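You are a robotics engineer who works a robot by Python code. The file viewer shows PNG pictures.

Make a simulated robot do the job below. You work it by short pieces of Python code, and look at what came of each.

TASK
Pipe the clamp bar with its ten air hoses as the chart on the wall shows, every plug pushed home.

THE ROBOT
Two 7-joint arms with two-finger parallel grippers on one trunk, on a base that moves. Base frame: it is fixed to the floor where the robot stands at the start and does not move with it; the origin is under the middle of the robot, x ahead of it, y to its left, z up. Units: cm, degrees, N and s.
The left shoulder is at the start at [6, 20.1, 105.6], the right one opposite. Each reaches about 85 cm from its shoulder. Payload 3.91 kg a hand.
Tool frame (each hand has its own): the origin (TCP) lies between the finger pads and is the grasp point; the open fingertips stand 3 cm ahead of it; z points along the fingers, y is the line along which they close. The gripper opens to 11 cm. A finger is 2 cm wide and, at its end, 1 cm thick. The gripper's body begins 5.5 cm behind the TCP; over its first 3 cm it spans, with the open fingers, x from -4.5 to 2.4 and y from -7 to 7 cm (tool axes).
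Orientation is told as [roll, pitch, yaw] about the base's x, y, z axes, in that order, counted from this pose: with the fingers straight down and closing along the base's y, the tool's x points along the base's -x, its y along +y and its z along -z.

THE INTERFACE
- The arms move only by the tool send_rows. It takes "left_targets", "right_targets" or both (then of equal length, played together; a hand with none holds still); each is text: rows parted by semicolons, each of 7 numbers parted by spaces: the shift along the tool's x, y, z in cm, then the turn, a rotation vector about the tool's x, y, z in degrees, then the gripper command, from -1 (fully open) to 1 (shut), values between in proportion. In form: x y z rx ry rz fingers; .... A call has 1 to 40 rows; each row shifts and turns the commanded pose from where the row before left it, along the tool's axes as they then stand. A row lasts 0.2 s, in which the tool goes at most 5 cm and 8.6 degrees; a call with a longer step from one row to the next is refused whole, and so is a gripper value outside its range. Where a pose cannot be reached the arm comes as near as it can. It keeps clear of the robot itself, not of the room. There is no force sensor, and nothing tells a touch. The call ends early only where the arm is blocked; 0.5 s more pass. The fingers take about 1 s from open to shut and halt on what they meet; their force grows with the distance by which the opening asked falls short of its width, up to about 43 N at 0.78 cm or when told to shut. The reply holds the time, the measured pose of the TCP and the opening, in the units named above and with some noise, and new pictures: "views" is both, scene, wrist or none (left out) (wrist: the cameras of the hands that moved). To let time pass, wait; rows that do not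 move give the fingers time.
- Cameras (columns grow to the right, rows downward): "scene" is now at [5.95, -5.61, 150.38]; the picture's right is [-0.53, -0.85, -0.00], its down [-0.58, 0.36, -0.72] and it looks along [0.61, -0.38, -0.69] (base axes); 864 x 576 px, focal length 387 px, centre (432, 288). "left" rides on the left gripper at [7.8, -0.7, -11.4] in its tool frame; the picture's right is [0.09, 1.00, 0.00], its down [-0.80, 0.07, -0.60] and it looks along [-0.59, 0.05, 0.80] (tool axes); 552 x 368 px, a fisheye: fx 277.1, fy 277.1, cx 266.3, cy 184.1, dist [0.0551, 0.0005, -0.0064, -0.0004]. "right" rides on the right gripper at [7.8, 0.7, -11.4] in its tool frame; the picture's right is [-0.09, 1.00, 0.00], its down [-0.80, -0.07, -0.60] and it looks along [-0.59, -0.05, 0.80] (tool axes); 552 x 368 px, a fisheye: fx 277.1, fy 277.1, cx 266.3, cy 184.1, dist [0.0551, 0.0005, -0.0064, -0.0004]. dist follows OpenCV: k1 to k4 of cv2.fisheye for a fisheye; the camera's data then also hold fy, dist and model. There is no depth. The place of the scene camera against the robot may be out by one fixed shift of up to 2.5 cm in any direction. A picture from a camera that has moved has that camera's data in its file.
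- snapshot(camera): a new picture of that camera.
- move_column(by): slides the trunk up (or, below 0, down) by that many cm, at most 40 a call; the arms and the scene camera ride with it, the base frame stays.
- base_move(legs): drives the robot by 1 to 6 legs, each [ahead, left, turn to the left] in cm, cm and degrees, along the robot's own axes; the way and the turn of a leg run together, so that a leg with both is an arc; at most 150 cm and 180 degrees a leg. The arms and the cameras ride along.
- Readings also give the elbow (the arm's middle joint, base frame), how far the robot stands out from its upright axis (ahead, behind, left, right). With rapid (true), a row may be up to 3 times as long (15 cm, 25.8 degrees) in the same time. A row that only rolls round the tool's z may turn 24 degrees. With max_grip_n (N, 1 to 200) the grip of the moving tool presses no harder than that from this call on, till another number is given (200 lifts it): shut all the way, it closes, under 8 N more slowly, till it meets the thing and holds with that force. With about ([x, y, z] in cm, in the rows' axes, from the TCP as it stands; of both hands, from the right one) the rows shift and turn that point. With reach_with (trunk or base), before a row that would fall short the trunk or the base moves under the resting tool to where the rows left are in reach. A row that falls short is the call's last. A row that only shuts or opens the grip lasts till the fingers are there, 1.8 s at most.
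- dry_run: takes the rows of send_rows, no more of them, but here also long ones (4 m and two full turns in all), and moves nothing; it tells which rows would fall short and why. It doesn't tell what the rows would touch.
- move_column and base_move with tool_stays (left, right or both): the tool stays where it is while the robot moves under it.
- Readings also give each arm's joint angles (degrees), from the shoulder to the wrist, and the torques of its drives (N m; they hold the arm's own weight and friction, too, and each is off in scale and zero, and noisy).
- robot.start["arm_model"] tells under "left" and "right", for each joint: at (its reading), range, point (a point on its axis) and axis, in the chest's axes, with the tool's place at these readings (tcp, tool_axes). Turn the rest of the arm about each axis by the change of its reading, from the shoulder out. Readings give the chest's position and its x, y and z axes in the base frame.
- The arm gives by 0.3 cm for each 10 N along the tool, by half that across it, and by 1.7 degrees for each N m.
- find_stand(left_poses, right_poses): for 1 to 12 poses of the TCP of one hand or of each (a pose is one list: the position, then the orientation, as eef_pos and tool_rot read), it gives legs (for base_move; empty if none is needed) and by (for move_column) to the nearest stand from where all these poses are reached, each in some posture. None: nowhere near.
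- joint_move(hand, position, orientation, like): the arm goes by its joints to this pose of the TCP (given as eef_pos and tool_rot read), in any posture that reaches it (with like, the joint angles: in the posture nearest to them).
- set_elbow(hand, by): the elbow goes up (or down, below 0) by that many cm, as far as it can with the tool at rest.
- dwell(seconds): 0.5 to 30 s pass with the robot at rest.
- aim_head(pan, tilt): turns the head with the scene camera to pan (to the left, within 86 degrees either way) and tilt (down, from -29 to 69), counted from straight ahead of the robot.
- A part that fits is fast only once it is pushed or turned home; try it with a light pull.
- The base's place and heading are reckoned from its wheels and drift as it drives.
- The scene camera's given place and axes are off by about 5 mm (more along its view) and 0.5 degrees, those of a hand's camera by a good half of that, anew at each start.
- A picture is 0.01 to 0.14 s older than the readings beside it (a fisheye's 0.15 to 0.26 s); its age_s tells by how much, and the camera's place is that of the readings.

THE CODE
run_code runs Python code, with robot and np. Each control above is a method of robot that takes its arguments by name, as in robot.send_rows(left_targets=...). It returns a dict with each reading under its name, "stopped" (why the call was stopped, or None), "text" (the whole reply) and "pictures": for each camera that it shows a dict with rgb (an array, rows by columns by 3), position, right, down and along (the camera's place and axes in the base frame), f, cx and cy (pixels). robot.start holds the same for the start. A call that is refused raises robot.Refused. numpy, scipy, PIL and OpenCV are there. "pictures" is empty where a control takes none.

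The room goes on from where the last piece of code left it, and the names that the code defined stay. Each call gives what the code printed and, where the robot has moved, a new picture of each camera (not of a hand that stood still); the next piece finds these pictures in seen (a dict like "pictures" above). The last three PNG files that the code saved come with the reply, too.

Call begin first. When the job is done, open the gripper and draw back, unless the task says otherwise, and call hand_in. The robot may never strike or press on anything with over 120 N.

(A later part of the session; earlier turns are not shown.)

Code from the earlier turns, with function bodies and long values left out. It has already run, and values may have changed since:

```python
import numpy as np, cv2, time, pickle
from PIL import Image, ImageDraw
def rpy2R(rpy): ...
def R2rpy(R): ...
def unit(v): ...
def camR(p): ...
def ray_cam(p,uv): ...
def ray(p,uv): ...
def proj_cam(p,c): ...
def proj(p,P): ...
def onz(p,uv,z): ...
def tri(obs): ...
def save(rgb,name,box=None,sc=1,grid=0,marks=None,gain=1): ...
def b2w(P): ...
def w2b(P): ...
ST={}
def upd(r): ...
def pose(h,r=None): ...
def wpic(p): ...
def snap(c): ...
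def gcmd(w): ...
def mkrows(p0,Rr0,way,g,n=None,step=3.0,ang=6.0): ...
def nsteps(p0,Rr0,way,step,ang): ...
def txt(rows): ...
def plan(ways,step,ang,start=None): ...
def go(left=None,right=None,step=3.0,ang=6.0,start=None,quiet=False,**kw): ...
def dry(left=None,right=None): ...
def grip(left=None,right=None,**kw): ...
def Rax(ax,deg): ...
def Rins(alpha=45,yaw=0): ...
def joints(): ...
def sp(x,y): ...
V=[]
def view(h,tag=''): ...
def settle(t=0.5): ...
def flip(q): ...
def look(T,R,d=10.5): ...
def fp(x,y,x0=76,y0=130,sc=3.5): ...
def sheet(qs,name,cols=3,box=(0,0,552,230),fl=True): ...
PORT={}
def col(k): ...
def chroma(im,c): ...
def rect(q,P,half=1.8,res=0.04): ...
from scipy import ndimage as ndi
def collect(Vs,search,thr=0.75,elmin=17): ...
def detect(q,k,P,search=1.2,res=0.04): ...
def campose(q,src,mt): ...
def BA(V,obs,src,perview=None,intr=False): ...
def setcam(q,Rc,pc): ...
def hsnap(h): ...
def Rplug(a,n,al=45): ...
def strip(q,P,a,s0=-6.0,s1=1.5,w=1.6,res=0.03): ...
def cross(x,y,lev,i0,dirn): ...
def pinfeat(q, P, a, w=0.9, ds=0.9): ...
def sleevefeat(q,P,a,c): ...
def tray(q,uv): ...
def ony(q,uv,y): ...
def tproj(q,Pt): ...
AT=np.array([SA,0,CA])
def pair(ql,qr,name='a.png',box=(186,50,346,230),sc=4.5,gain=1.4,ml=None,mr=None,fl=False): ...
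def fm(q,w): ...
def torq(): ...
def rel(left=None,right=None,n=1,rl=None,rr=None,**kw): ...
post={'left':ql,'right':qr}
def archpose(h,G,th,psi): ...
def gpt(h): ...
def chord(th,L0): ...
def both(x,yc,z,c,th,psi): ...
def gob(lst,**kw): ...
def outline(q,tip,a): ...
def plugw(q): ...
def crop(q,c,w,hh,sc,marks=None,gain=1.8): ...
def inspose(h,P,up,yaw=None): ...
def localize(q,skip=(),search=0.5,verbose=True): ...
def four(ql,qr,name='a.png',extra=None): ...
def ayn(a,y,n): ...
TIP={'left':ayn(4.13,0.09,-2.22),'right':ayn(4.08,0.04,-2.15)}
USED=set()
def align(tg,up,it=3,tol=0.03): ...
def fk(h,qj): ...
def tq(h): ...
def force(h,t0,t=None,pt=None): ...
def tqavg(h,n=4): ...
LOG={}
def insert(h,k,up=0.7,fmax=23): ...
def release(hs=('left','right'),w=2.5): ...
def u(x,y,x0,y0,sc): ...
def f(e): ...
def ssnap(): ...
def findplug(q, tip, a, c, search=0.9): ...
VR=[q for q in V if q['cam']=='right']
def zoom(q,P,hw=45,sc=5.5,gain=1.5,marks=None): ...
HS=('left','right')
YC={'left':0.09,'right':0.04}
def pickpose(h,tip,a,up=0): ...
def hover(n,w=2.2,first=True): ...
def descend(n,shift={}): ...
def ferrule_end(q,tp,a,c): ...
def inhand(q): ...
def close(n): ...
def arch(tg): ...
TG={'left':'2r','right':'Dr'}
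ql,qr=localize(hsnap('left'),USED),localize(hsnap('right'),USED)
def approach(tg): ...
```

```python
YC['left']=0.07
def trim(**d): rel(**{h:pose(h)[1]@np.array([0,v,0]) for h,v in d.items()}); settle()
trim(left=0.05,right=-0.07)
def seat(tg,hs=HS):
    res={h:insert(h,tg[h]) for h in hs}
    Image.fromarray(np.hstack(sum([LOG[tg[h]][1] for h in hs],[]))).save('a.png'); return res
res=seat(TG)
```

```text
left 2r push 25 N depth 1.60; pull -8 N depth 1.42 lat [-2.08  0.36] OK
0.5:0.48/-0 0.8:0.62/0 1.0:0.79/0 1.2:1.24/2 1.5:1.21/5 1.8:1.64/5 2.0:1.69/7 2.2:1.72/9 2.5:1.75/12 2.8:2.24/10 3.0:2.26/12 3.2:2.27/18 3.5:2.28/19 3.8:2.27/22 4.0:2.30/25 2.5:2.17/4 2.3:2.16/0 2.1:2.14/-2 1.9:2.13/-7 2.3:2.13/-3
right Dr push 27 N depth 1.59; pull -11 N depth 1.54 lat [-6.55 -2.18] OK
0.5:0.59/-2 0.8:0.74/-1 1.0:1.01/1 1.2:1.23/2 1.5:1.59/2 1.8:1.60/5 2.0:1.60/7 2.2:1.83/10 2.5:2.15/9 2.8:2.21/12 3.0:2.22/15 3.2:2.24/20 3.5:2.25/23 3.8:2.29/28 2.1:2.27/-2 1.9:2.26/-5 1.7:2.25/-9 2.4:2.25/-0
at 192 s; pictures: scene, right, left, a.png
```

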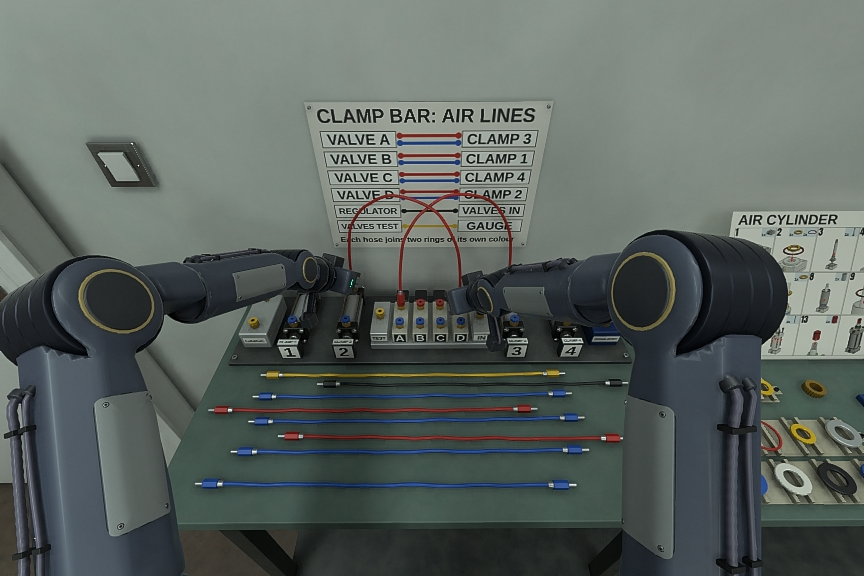

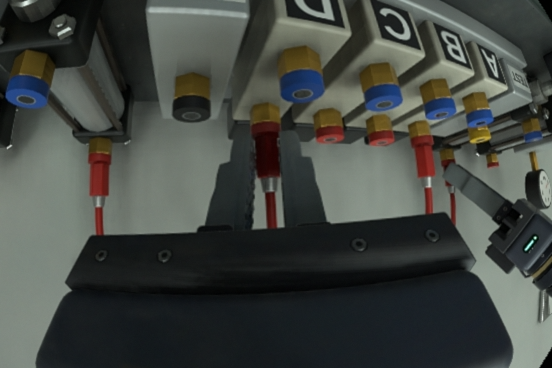

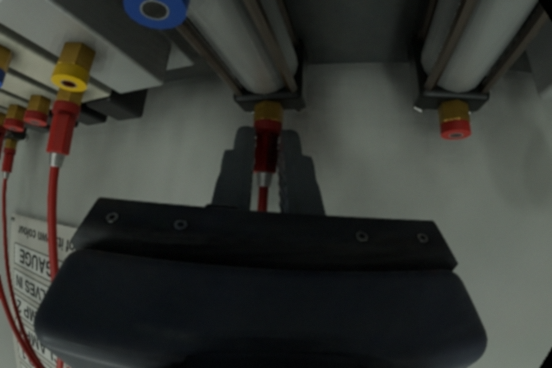

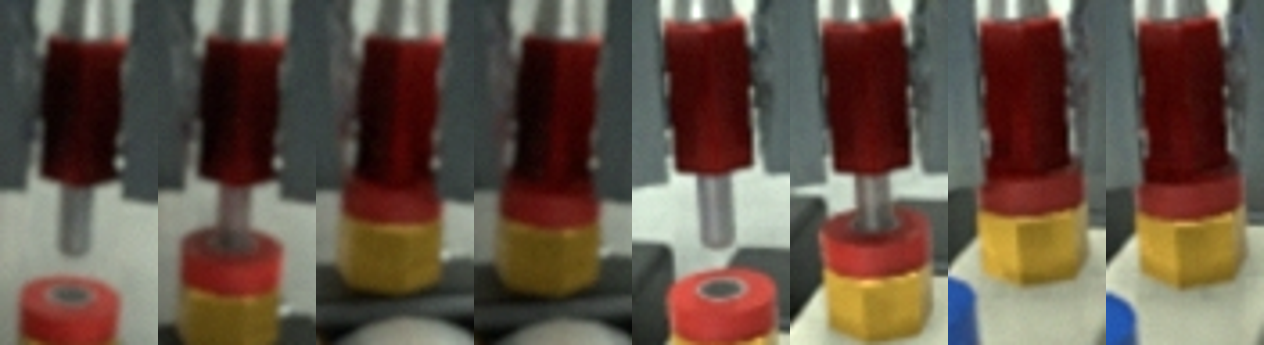

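```python
def leave(name='b.png'):
    release(w=2.3)
    pair(hsnap('left'),hsnap('right'),name,box=(166,10,366,210),sc=3.6,fl=True,gain=1.7)
    pl,pr=pose('left')[0],pose('right')[0]
    go(left=[([min(pl[0],60),pl[1]+1,103],Rins(42,-15)),([54,26,104],Rins(35,-10))],right=[([min(pr[0],60),pr[1]-1,103],Rins(42,15)),([54,-24,104],Rins(35,10))],quiet=True)
leave(); save(ssnap(),'c.png',(170,150,690,520),2.6)
hover('r3',2.0)
```

```text
left at [49.03 23.53 90.64] err [0.23 0.07 0.21] rot err [ 0.1  -0.14  0.16] open 2.05
right at [ 48.46 -29.24  90.24] err [ 0.17 -0.   -0.19] rot err [-0.1   0.07 -0.37] open 2.05
left prior [48.87 27.58 85.75] sleeve [48.99 27.7  85.75] 0.96 pin [48.89 27.62 85.75]
right prior [ 48.25 -33.35  85.75] sleeve [ 48.4  -33.38  85.75] 0.95 pin [ 48.31 -33.27  85.75]
left [-21.5, 46.0, -2.6, 109.7, -61.2, 73.4, -24.3] elbow [ 36.57  21.74 130.52]
right [-25.4, 41.9, -26.0, 115.8, -63.6, 55.7, -32.9] elbow [ 34.26 -17.3  132.7 ]
at 205 s; pictures: scene, right, left, b.png, c.png, a.png
```

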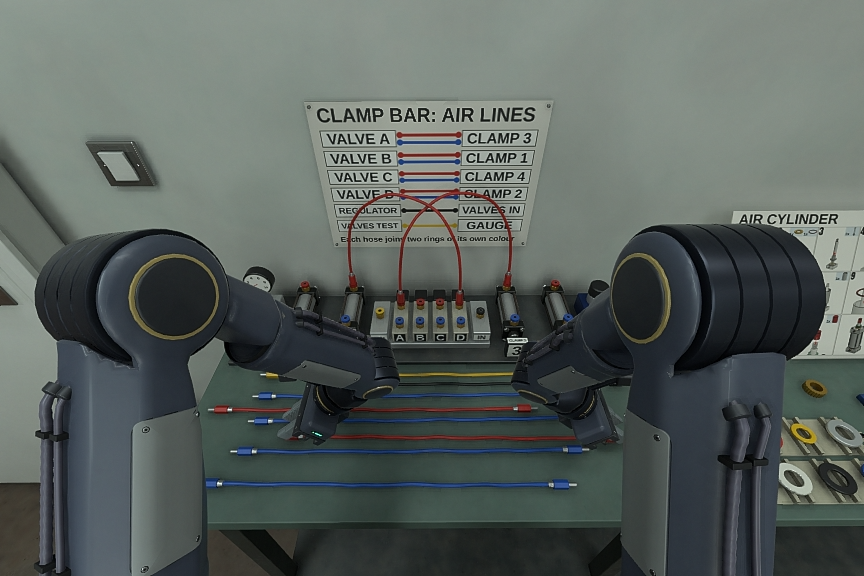

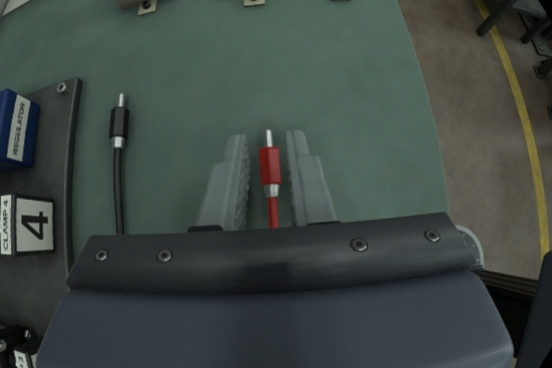

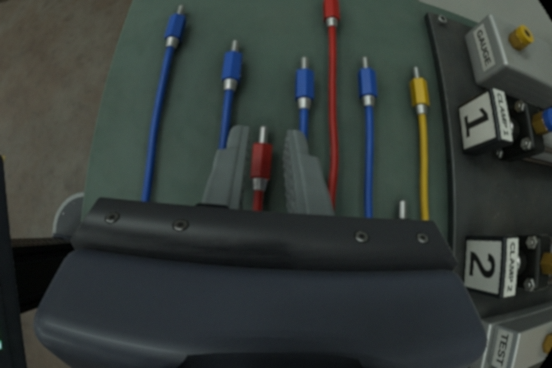

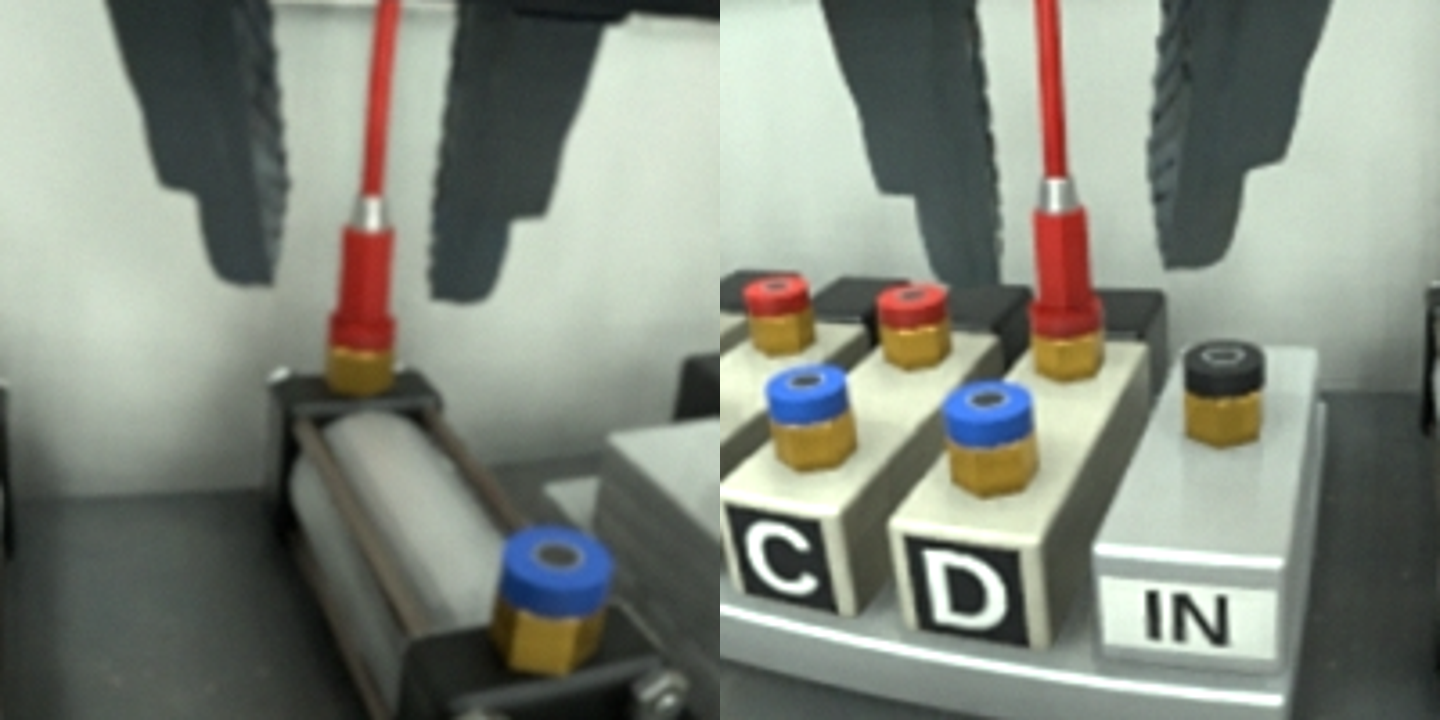

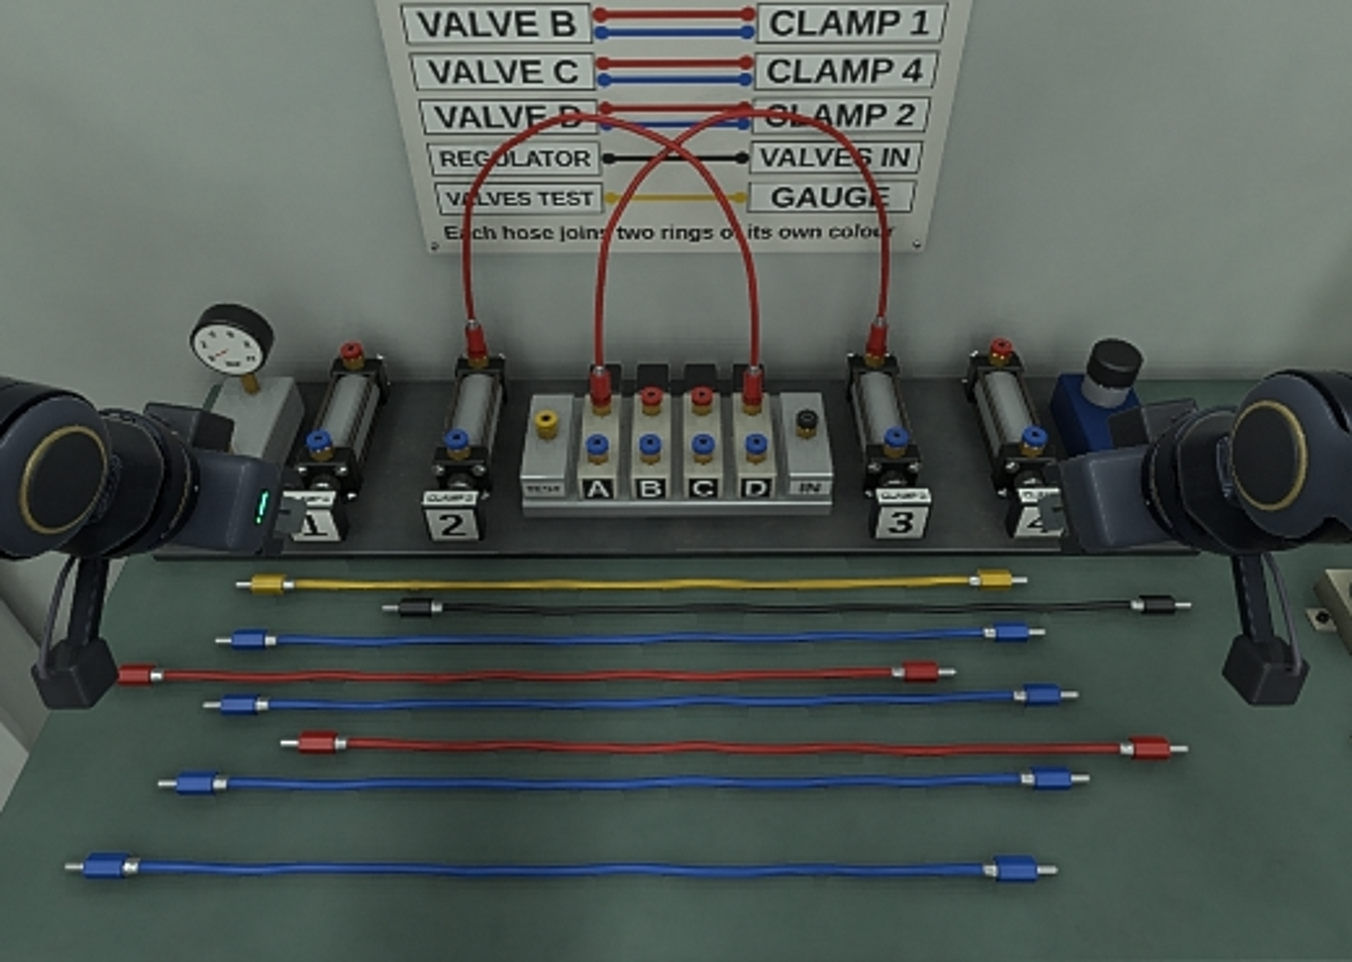

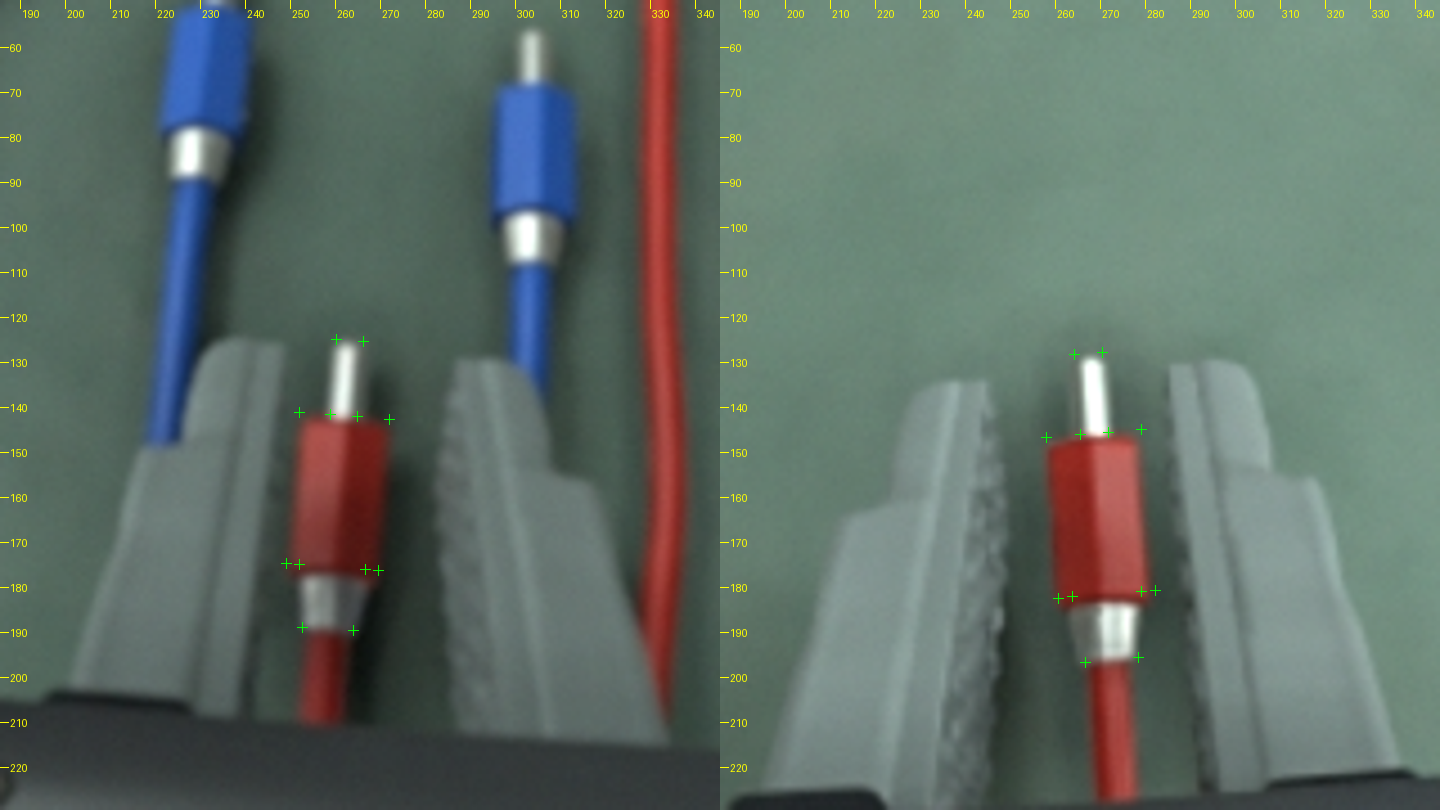

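```python
VL=[q for q in V if q['cam']=='left']
Image.fromarray(np.vstack([np.hstack([zoom(VL[i],[77,37.4,98],50,4.5) for i in(13,12,9)]),np.hstack([zoom(VR[i],[79,-35.7,95],50,4.5) for i in(7,9,4)])])).save('a.png')
```

```text
at 205 s; pictures: a.png
```

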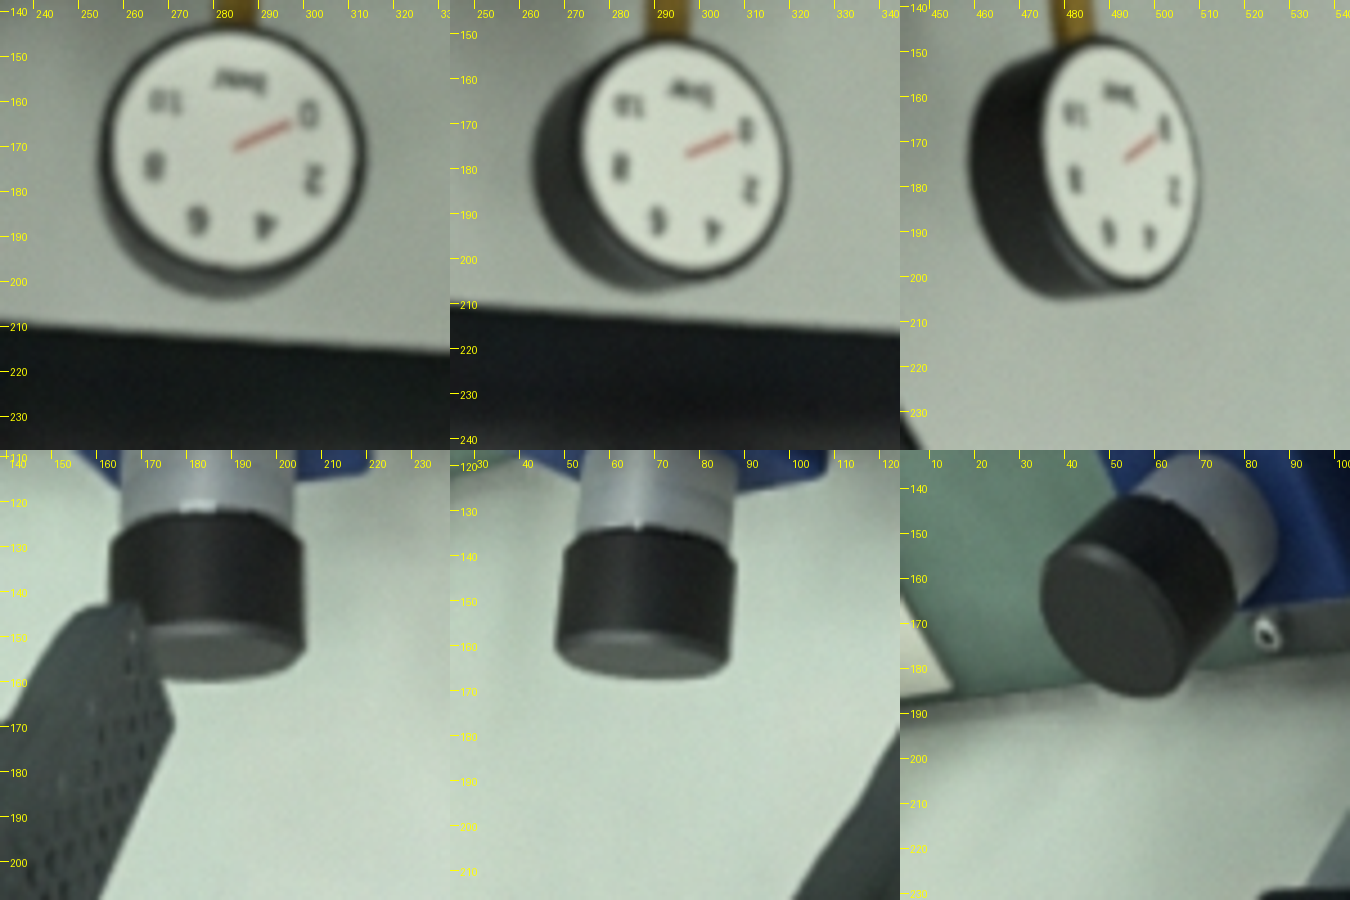

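```python
D,res=tri([(VL[13],(284.5,170.7)),(VL[12],(296.5,177)),(VL[9],(493.3,174.3))]); print('dial face centre',D,res, np.linalg.norm(D-VL[13]['position'])*29.5/277)
K,res=tri([(VR[7],(184.5,153)),(VR[9],(67,162)),(VR[4],(50.7,169.3))]); print('knob top',K,res,np.linalg.norm(K-VR[7]['position'])*21.7/277)
th=np.linspace(0,2*np.pi,40)
OBS={'dial':np.array([[D[0]+dx,D[1]+2.6*np.cos(t),D[2]+2.6*np.sin(t)] for t in th for dx in(0,1,2.2)]+[[D[0],D[1],D[2]]]),
     'knob':np.array([[K[0]+r*np.cos(t),K[1]+r*np.sin(t),K[2]-dz] for t in th for r in(0,1,2.0) for dz in(0,1,2)])}
BOX=[((-4.5,-7.2,-12),(2.4,7.2,-5.5)),((-1,-2.8,-5.5),(1,2.8,3)),((4,-3,-15),(10.5,3,-8.5))]
def clear(p,R,pts):
    X=(pts-p)@R; out=[]
    for lo,hi in BOX:
        d=np.maximum(np.array(lo)-X,X-np.array(hi)); out.append(np.min(np.linalg.norm(np.maximum(d,0),axis=1)+np.minimum(d.max(1),0)))
    return np.array(out)
for h,k,o in(('left','1r','dial'),('right','4r','knob'),('left','G','dial'),('left','1b','dial'),('right','R','knob')):
    for yw in(-20,-10,0,10,20,30):
        c=np.min([clear(*inspose(h,PORT[k]-[dx,0,0],up,yw),OBS[o]) for dx,up in((0,-1.6),(0,0.7),(0,2.5),(2,2.7),(4,3))],axis=0); print(k,yw,c,end=' | ')
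    print()
```

```text
dial face centre [77.02 37.43 96.27] [array([-0.1,  0.9]), array([-0.1,  0.5]), array([ 0.2, -1.4])] 2.8756070275264776
knob top [ 77.66 -35.64  94.68] [array([0.5, 0.1]), array([ 0.2, -0.8]), array([-0.8,  0.3])] 1.9677405670365813
1r -20 [-1.03  0.83  4.58] | 1r -10 [-0.22  1.74  5.62] | 1r 0 [0.77 2.65 6.77] | 1r 10 [1.8  2.74 8.  ] | 1r 20 [2.84 2.77 9.26] | 1r 30 [ 3.85  2.86 10.5 ] | 
4r -20 [4.97 3.96 9.93] | 4r -10 [3.83 3.79 8.54] | 4r 0 [2.77 3.21 7.14] | 4r 10 [2.32 2.64 5.79] | 4r 20 [2.32 2.21 4.55] | 4r 30 [2.32 2.04 3.48] | 
G -20 [ 9.14  4.97 16.39] | G -10 [ 9.64  5.4  17.03] | G 0 [ 9.84  5.86 17.53] | G 10 [ 9.65  5.37 17.03] | G 20 [ 9.16  4.91 16.38] | G 30 [ 8.47  4.5  15.62] | 
1b -20 [ 7.02  5.53 15.45] | 1b -10 [ 8.25  5.77 16.47] | 1b 0 [ 9.47  6.1  17.34] | 1b 10 [10.58  6.51 18.06] | 1b 20 [11.36  6.96 18.66] | 1b 30 [11.84  7.37 19.08] | 
R -20 [10.29  3.81 15.82] | R -10 [10.51  4.13 16.13] | R 0 [10.59  4.24 16.24] | R 10 [10.52  4.13 16.14] | R 20 [10.29  3.82 15.83] | R 30 [ 9.93  3.35 15.34] |
at 205 s; pictures: none, as the robot has not moved
```

```python
TG={'left':'Cr','right':'4r'}; YAW={'left':-8,'right':10}
if descend('r3'):
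    close('r3')
    if all(1.25<ST[h+'_opening']<1.45 for h in HS): arch(TG)
```

```text
left corr [ 0.04 -0.06  0.  ] 0.97
right corr [ 0.   -0.12  0.  ] 0.97
left touch 1.9 z 87.82999999999998
right touch 2.0 z 87.85999999999999
{'left': (np.float64(87.87), array([ 0.22, -0.2 ,  0.22])), 'right': (np.float64(87.9), array([ 0.16, -0.43, -0.36]))}
open (1.32, 1.35)
left a 4.23 len 4.570 3.708 tc 0.04
right a 4.04 len 4.463 3.678 tc -0.02
left at [ 59.87  -0.84 100.39] err [ 0.08  0.13 -0.04] rot err [ 0.2  -0.13  0.21] open 1.32
right at [ 59.75 -28.14 100.32] err [-0.14 -0.09  0.08] rot err [-0.12  0.28 -0.17] open 1.35
left [-48.1, 38.7, -15.5, 106.3, -80.6, 24.6, 95.1] elbow [ 27.74  16.52 135.99]
right [4.1, 14.9, -12.7, 114.4, 46.1, 8.7, -76.2] elbow [ 22.42 -29.73 135.95]
open 1.32 1.35
at 222 s; pictures: scene, right, left, a.png
```

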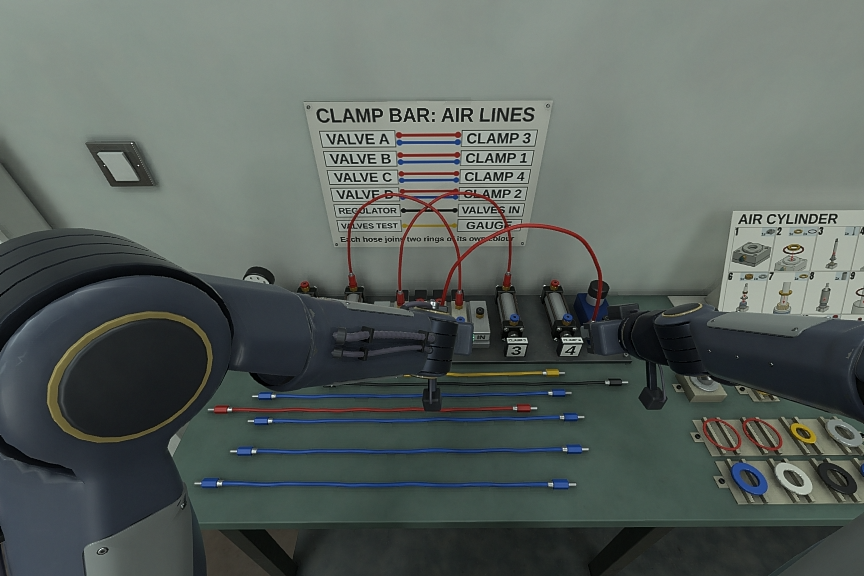

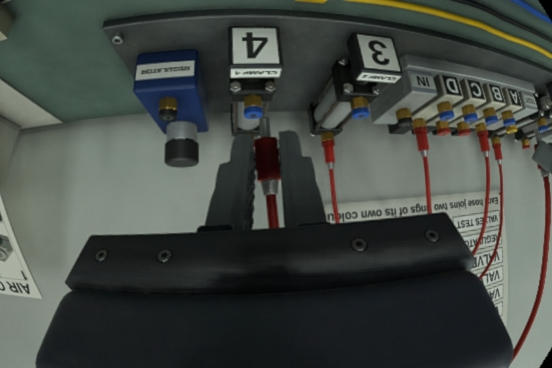

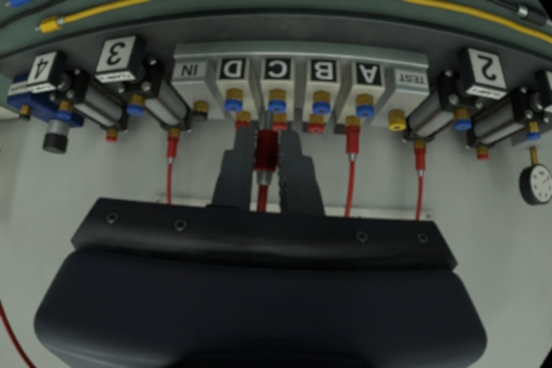

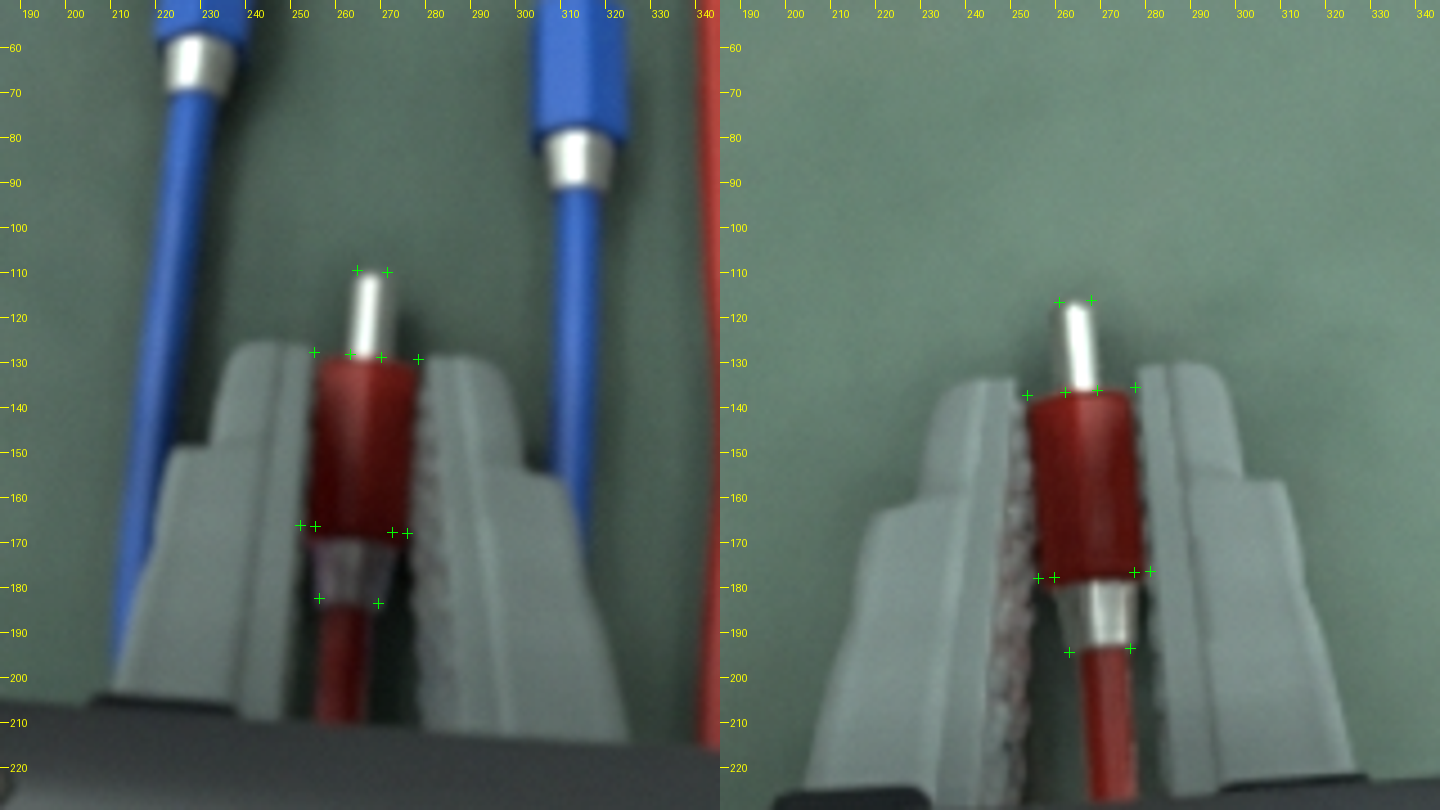

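```python
def pinlat(q):
    tp,a=plugw(q); im,S,T,t=strip(q,tp,a,-1.0,-0.25,0.7,0.01)
    g=np.linalg.norm(np.gradient(ndi.gaussian_filter(np.sqrt(np.clip(im,1,255)),(3,2,0)),axis=1),axis=2); g=np.median(g,0)
    c=np.arange(len(T)); w=29; sc=np.array([np.sqrt(g[i-w]*g[i+w]) if abs(T[i])<0.2 else 0 for i in c])
    i=int(np.argmax(sc)); sg=np.sign(t@q['R'][:,1])
    return T[i]*sg,float(sc[i]*100)
def refine(q):
    dy,s=pinlat(q); h=q['cam']; print(h,'pin lateral %.3f score %.1f'%(dy,s))
    if s>3.5 and abs(dy)<0.15: TIP[h]=TIP[h]+np.array([0,dy,0])
def approach(tg):
    ok=go(**{h:[inspose(h,PORT[tg[h]]-[4,0,0],3.0),inspose(h,PORT[tg[h]],2.5)] for h in HS},step=1.5,quiet=True); settle()
    if not ok: return None
    d={}
    for h in HS:
        q=localize(hsnap(h),USED,search=0.7); refine(q); d[h]=PORT[tg[h]]+[0,0,0.7]-plugw(q)[0]
    rel(**d,n=3); settle()
    Q=align(tg,0.7,it=2,tol=0.06); print({h:pinlat(Q[h]) for h in HS})
    ims=[]
    for h in HS:
        tp,a=plugw(Q[h]); P0=PORT[tg[h]]
        ims.append(crop(Q[h],(267,125),45,62,7,outline(Q[h],tp,a)+[proj(Q[h],P0),proj(Q[h],tp+a*(tp[2]-P0[2]))]))
    Image.fromarray(np.hstack(ims)).save('a.png'); joints(); return Q
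Q=approach(TG)
```

```text
left loc [-0.03 -0.13 -0.1  -0.01  0.05  0.05] {'T': 0.1, 'I': 0.0, 'Cr': 0.0, 'Db': 0.0, 'Cb': 0.1, '3b': 0.1, 'Br': 0.1, 'Bb': 0.0, 'Ab': 0.0}
left pin lateral 0.050 score 27.0
right loc [ 0.03 -0.09  0.03 -0.02 -0.02 -0.03] {'4r': 0.0}
right pin lateral -0.040 score 38.2
left loc [-0.04 -0.12 -0.02 -0.    0.03  0.02] {'T': 0.1, 'I': 0.2, 'Cr': 0.2, 'Db': 0.0, 'Cb': 0.0, '3b': 0.2, 'Br': 0.1, 'Bb': 0.0, 'Ab': 0.1}
right loc [-0.02 -0.03 -0.06 -0.01  0.03 -0.01] {'4r': 0.0}
left tip off [ 0.03  0.08 -0.  ] axis [0.08 0.12]
right tip off [ 0.06  0.05 -0.02] axis [0.27 0.04]
left tip off [ 0.04 -0.    0.01] axis [0.09 0.13]
right tip off [-0.17 -0.07  0.04] axis [0.27 0.03]
left tip off [-0.05  0.01  0.02] axis [0.11 0.13]
right tip off [ 0.1  -0.02 -0.04] axis [0.33 0.05]
{'left': (np.float64(-0.010000000000000675), 23.62665981054306), 'right': (np.float64(0.009999999999999343), 38.217562437057495)}
left [-30.7, 54.3, -7.6, 78.9, -66.9, 23.6, 69.8] elbow [ 37.35  15.91 128.86]
right [-2.6, 48.1, -24.3, 70.0, 42.8, 22.7, -58.6] elbow [ 39.02 -24.25 127.15]
at 230 s; pictures: scene, right, left, a.png
```

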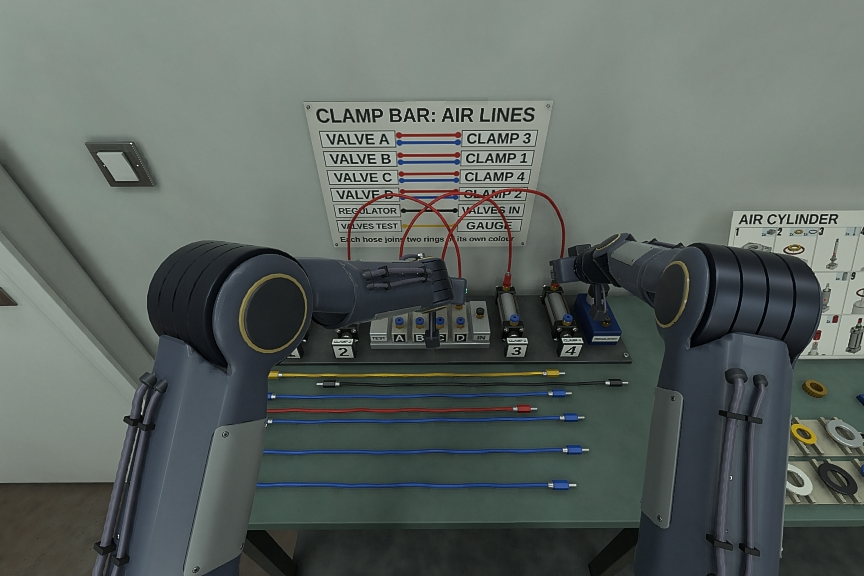

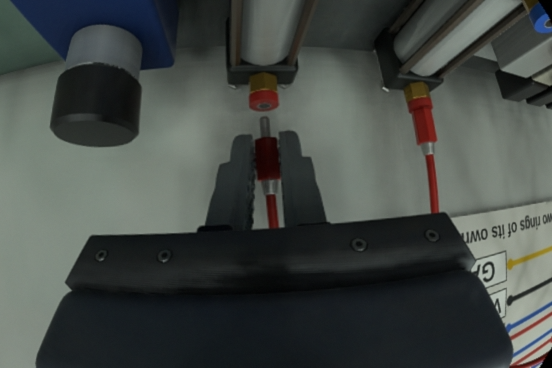

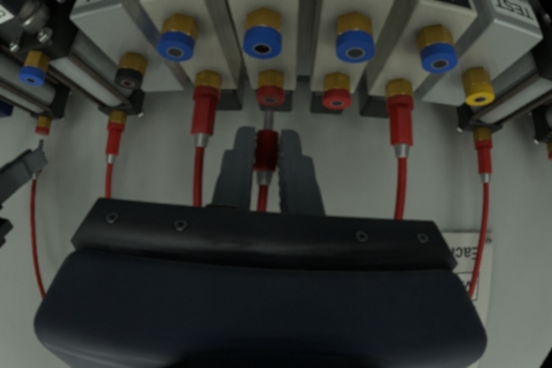

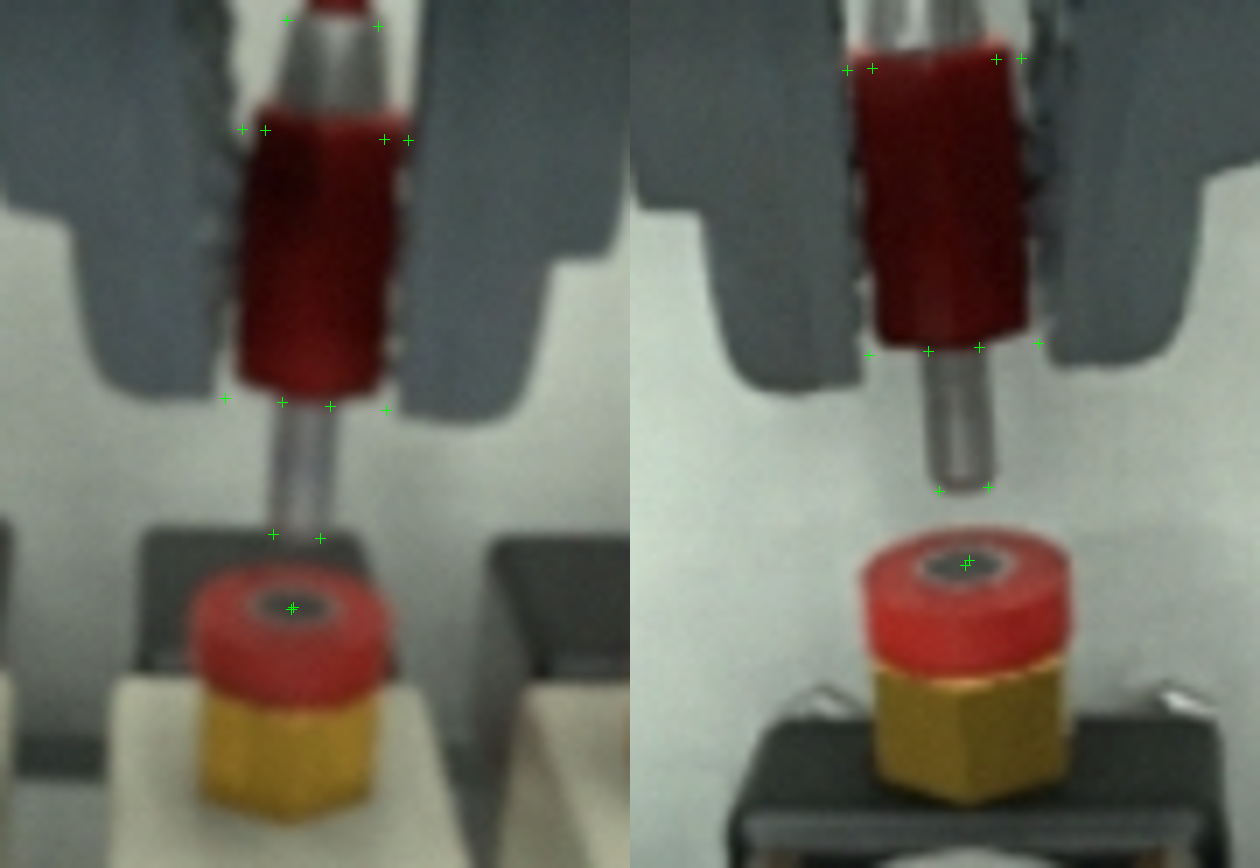

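```python
def align(tg,up,it=2,tol=0.06):
    for i in range(it+1):
        Q={h:localize(hsnap(h),USED,verbose=(i==0)) for h in tg}; d={}
        for h in tg:
            tp,a=plugw(Q[h]); e=PORT[tg[h]]+[0,0,up]-tp
            print(h,'tip off',-e,'axis',np.degrees(a[:2]))
            if np.linalg.norm(e[:2])>tol or abs(e[2])>0.15: d[h]=e*(0.8 if i==0 else 0.6)
        if i==it or not d: break
        rel(**d); settle()
    return Q
rel(right=[-0.07,0.01,0]); settle()
res=seat(TG)
```

```text
left Cr push 24 N depth 1.47; pull -8 N depth 1.33 lat [-0.55  1.4 ] OK
0.5:0.53/1 0.8:0.66/1 1.0:0.90/2 1.2:1.14/2 1.5:1.25/4 1.8:1.67/4 2.0:1.72/7 2.2:1.71/9 2.5:1.80/12 2.8:2.15/10 3.0:2.14/12 3.2:2.15/16 3.5:2.16/21 3.8:2.17/25 2.3:2.12/2 2.1:2.11/-1 1.9:2.10/-5 1.7:2.03/-8 2.1:2.04/-2
right 4r push 26 N depth 1.46; pull -10 N depth 1.38 lat [-8.21 -0.19] OK
0.5:0.58/-1 0.8:0.89/1 1.0:0.92/4 1.2:0.91/7 1.5:1.39/2 1.8:1.47/6 2.0:1.67/9 2.2:1.79/11 2.5:2.03/8 2.8:2.12/10 3.0:2.13/14 3.2:2.14/18 3.5:2.15/23 3.8:2.16/27 2.2:2.12/2 2.0:2.10/-2 1.8:2.09/-5 1.6:2.09/-10 2.2:2.10/-1
at 252 s; pictures: scene, right, left, a.png
```

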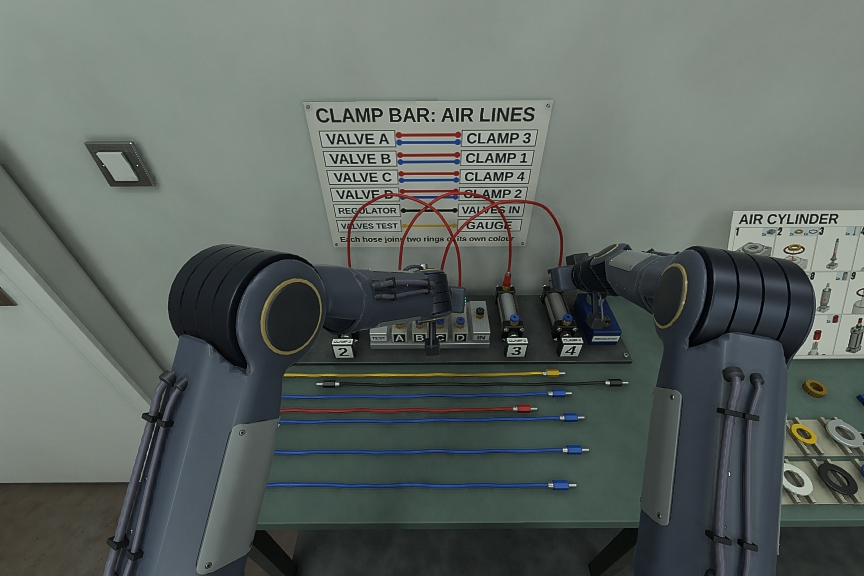

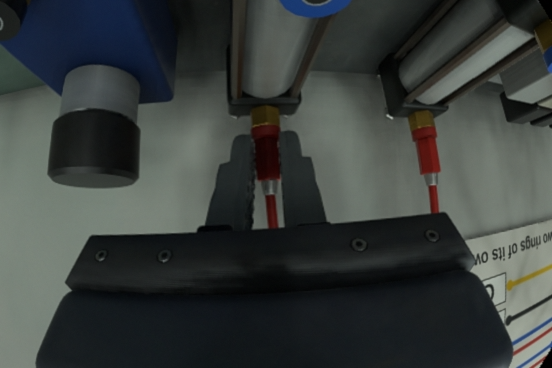

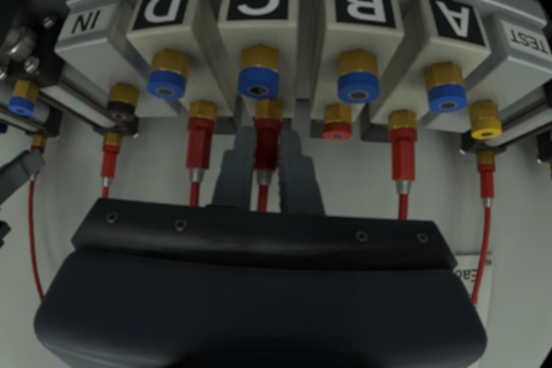

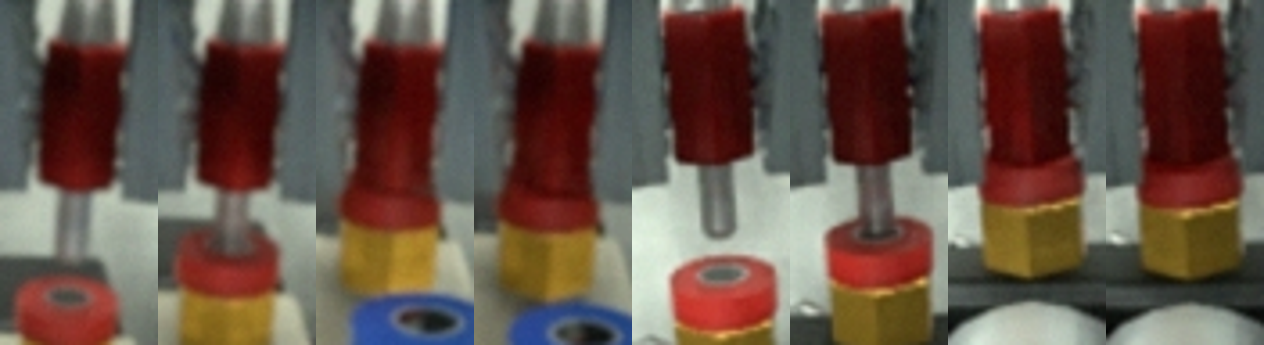

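```python
def close(n):
    print('open',grip(left=0,right=0)); settle()
    for h in HS:
        q=hsnap(h); post[h]=q; X,d,fe=inhand(q); l2=d['se']-fe[1]
        n0,l0={'left':(-2.20,3.678),'right':(-2.19,3.693)}[h]
        nn=n0+float(np.clip((l2-l0)/l0*15.7*0.6,-0.1,0.1))
        TIP[h]=ayn(X@AT,YC[h],nn); print(h,'a %.2f len %.3f %.3f tc %.2f n %.2f'%(X@AT,d['se']-fe[0],l2,d['tc'],nn))
    pair(post['left'],post['right'],ml=outline(post['left'],*plugw(post['left'])),mr=outline(post['right'],*plugw(post['right'])))
    return all(1.25<ST[h+'_opening']<1.45 for h in HS)
leave(); save(ssnap(),'c.png',(170,150,690,520),2.6)
hover('r4',2.0)
```

```text
left at [54.11 37.65 90.32] err [ 0.19 -0.2  -0.11] rot err [ 0.1   0.07 -0.03] open 2.03
right at [ 54.17 -14.7   90.44] err [0.15 0.15 0.01] rot err [ 0.4  -0.36  0.15] open 2.02
left prior [53.98 41.97 85.75] sleeve [54.1  41.91 85.75] 0.95 pin [53.99 41.81 85.75]
right prior [ 53.99 -18.97  85.75] sleeve [ 54.05 -19.03  85.75] 0.96 pin [ 53.98 -18.97  85.75]
left [-3.1, 41.5, -5.9, 103.9, -73.8, 65.8, -38.5] elbow [ 36.19  29.81 129.58]
right [-46.3, 59.5, -34.7, 95.7, -34.0, 62.3, -45.5] elbow [ 33.87  -3.77 128.5 ]
at 266 s; pictures: scene, right, left, b.png, c.png, a.png
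```

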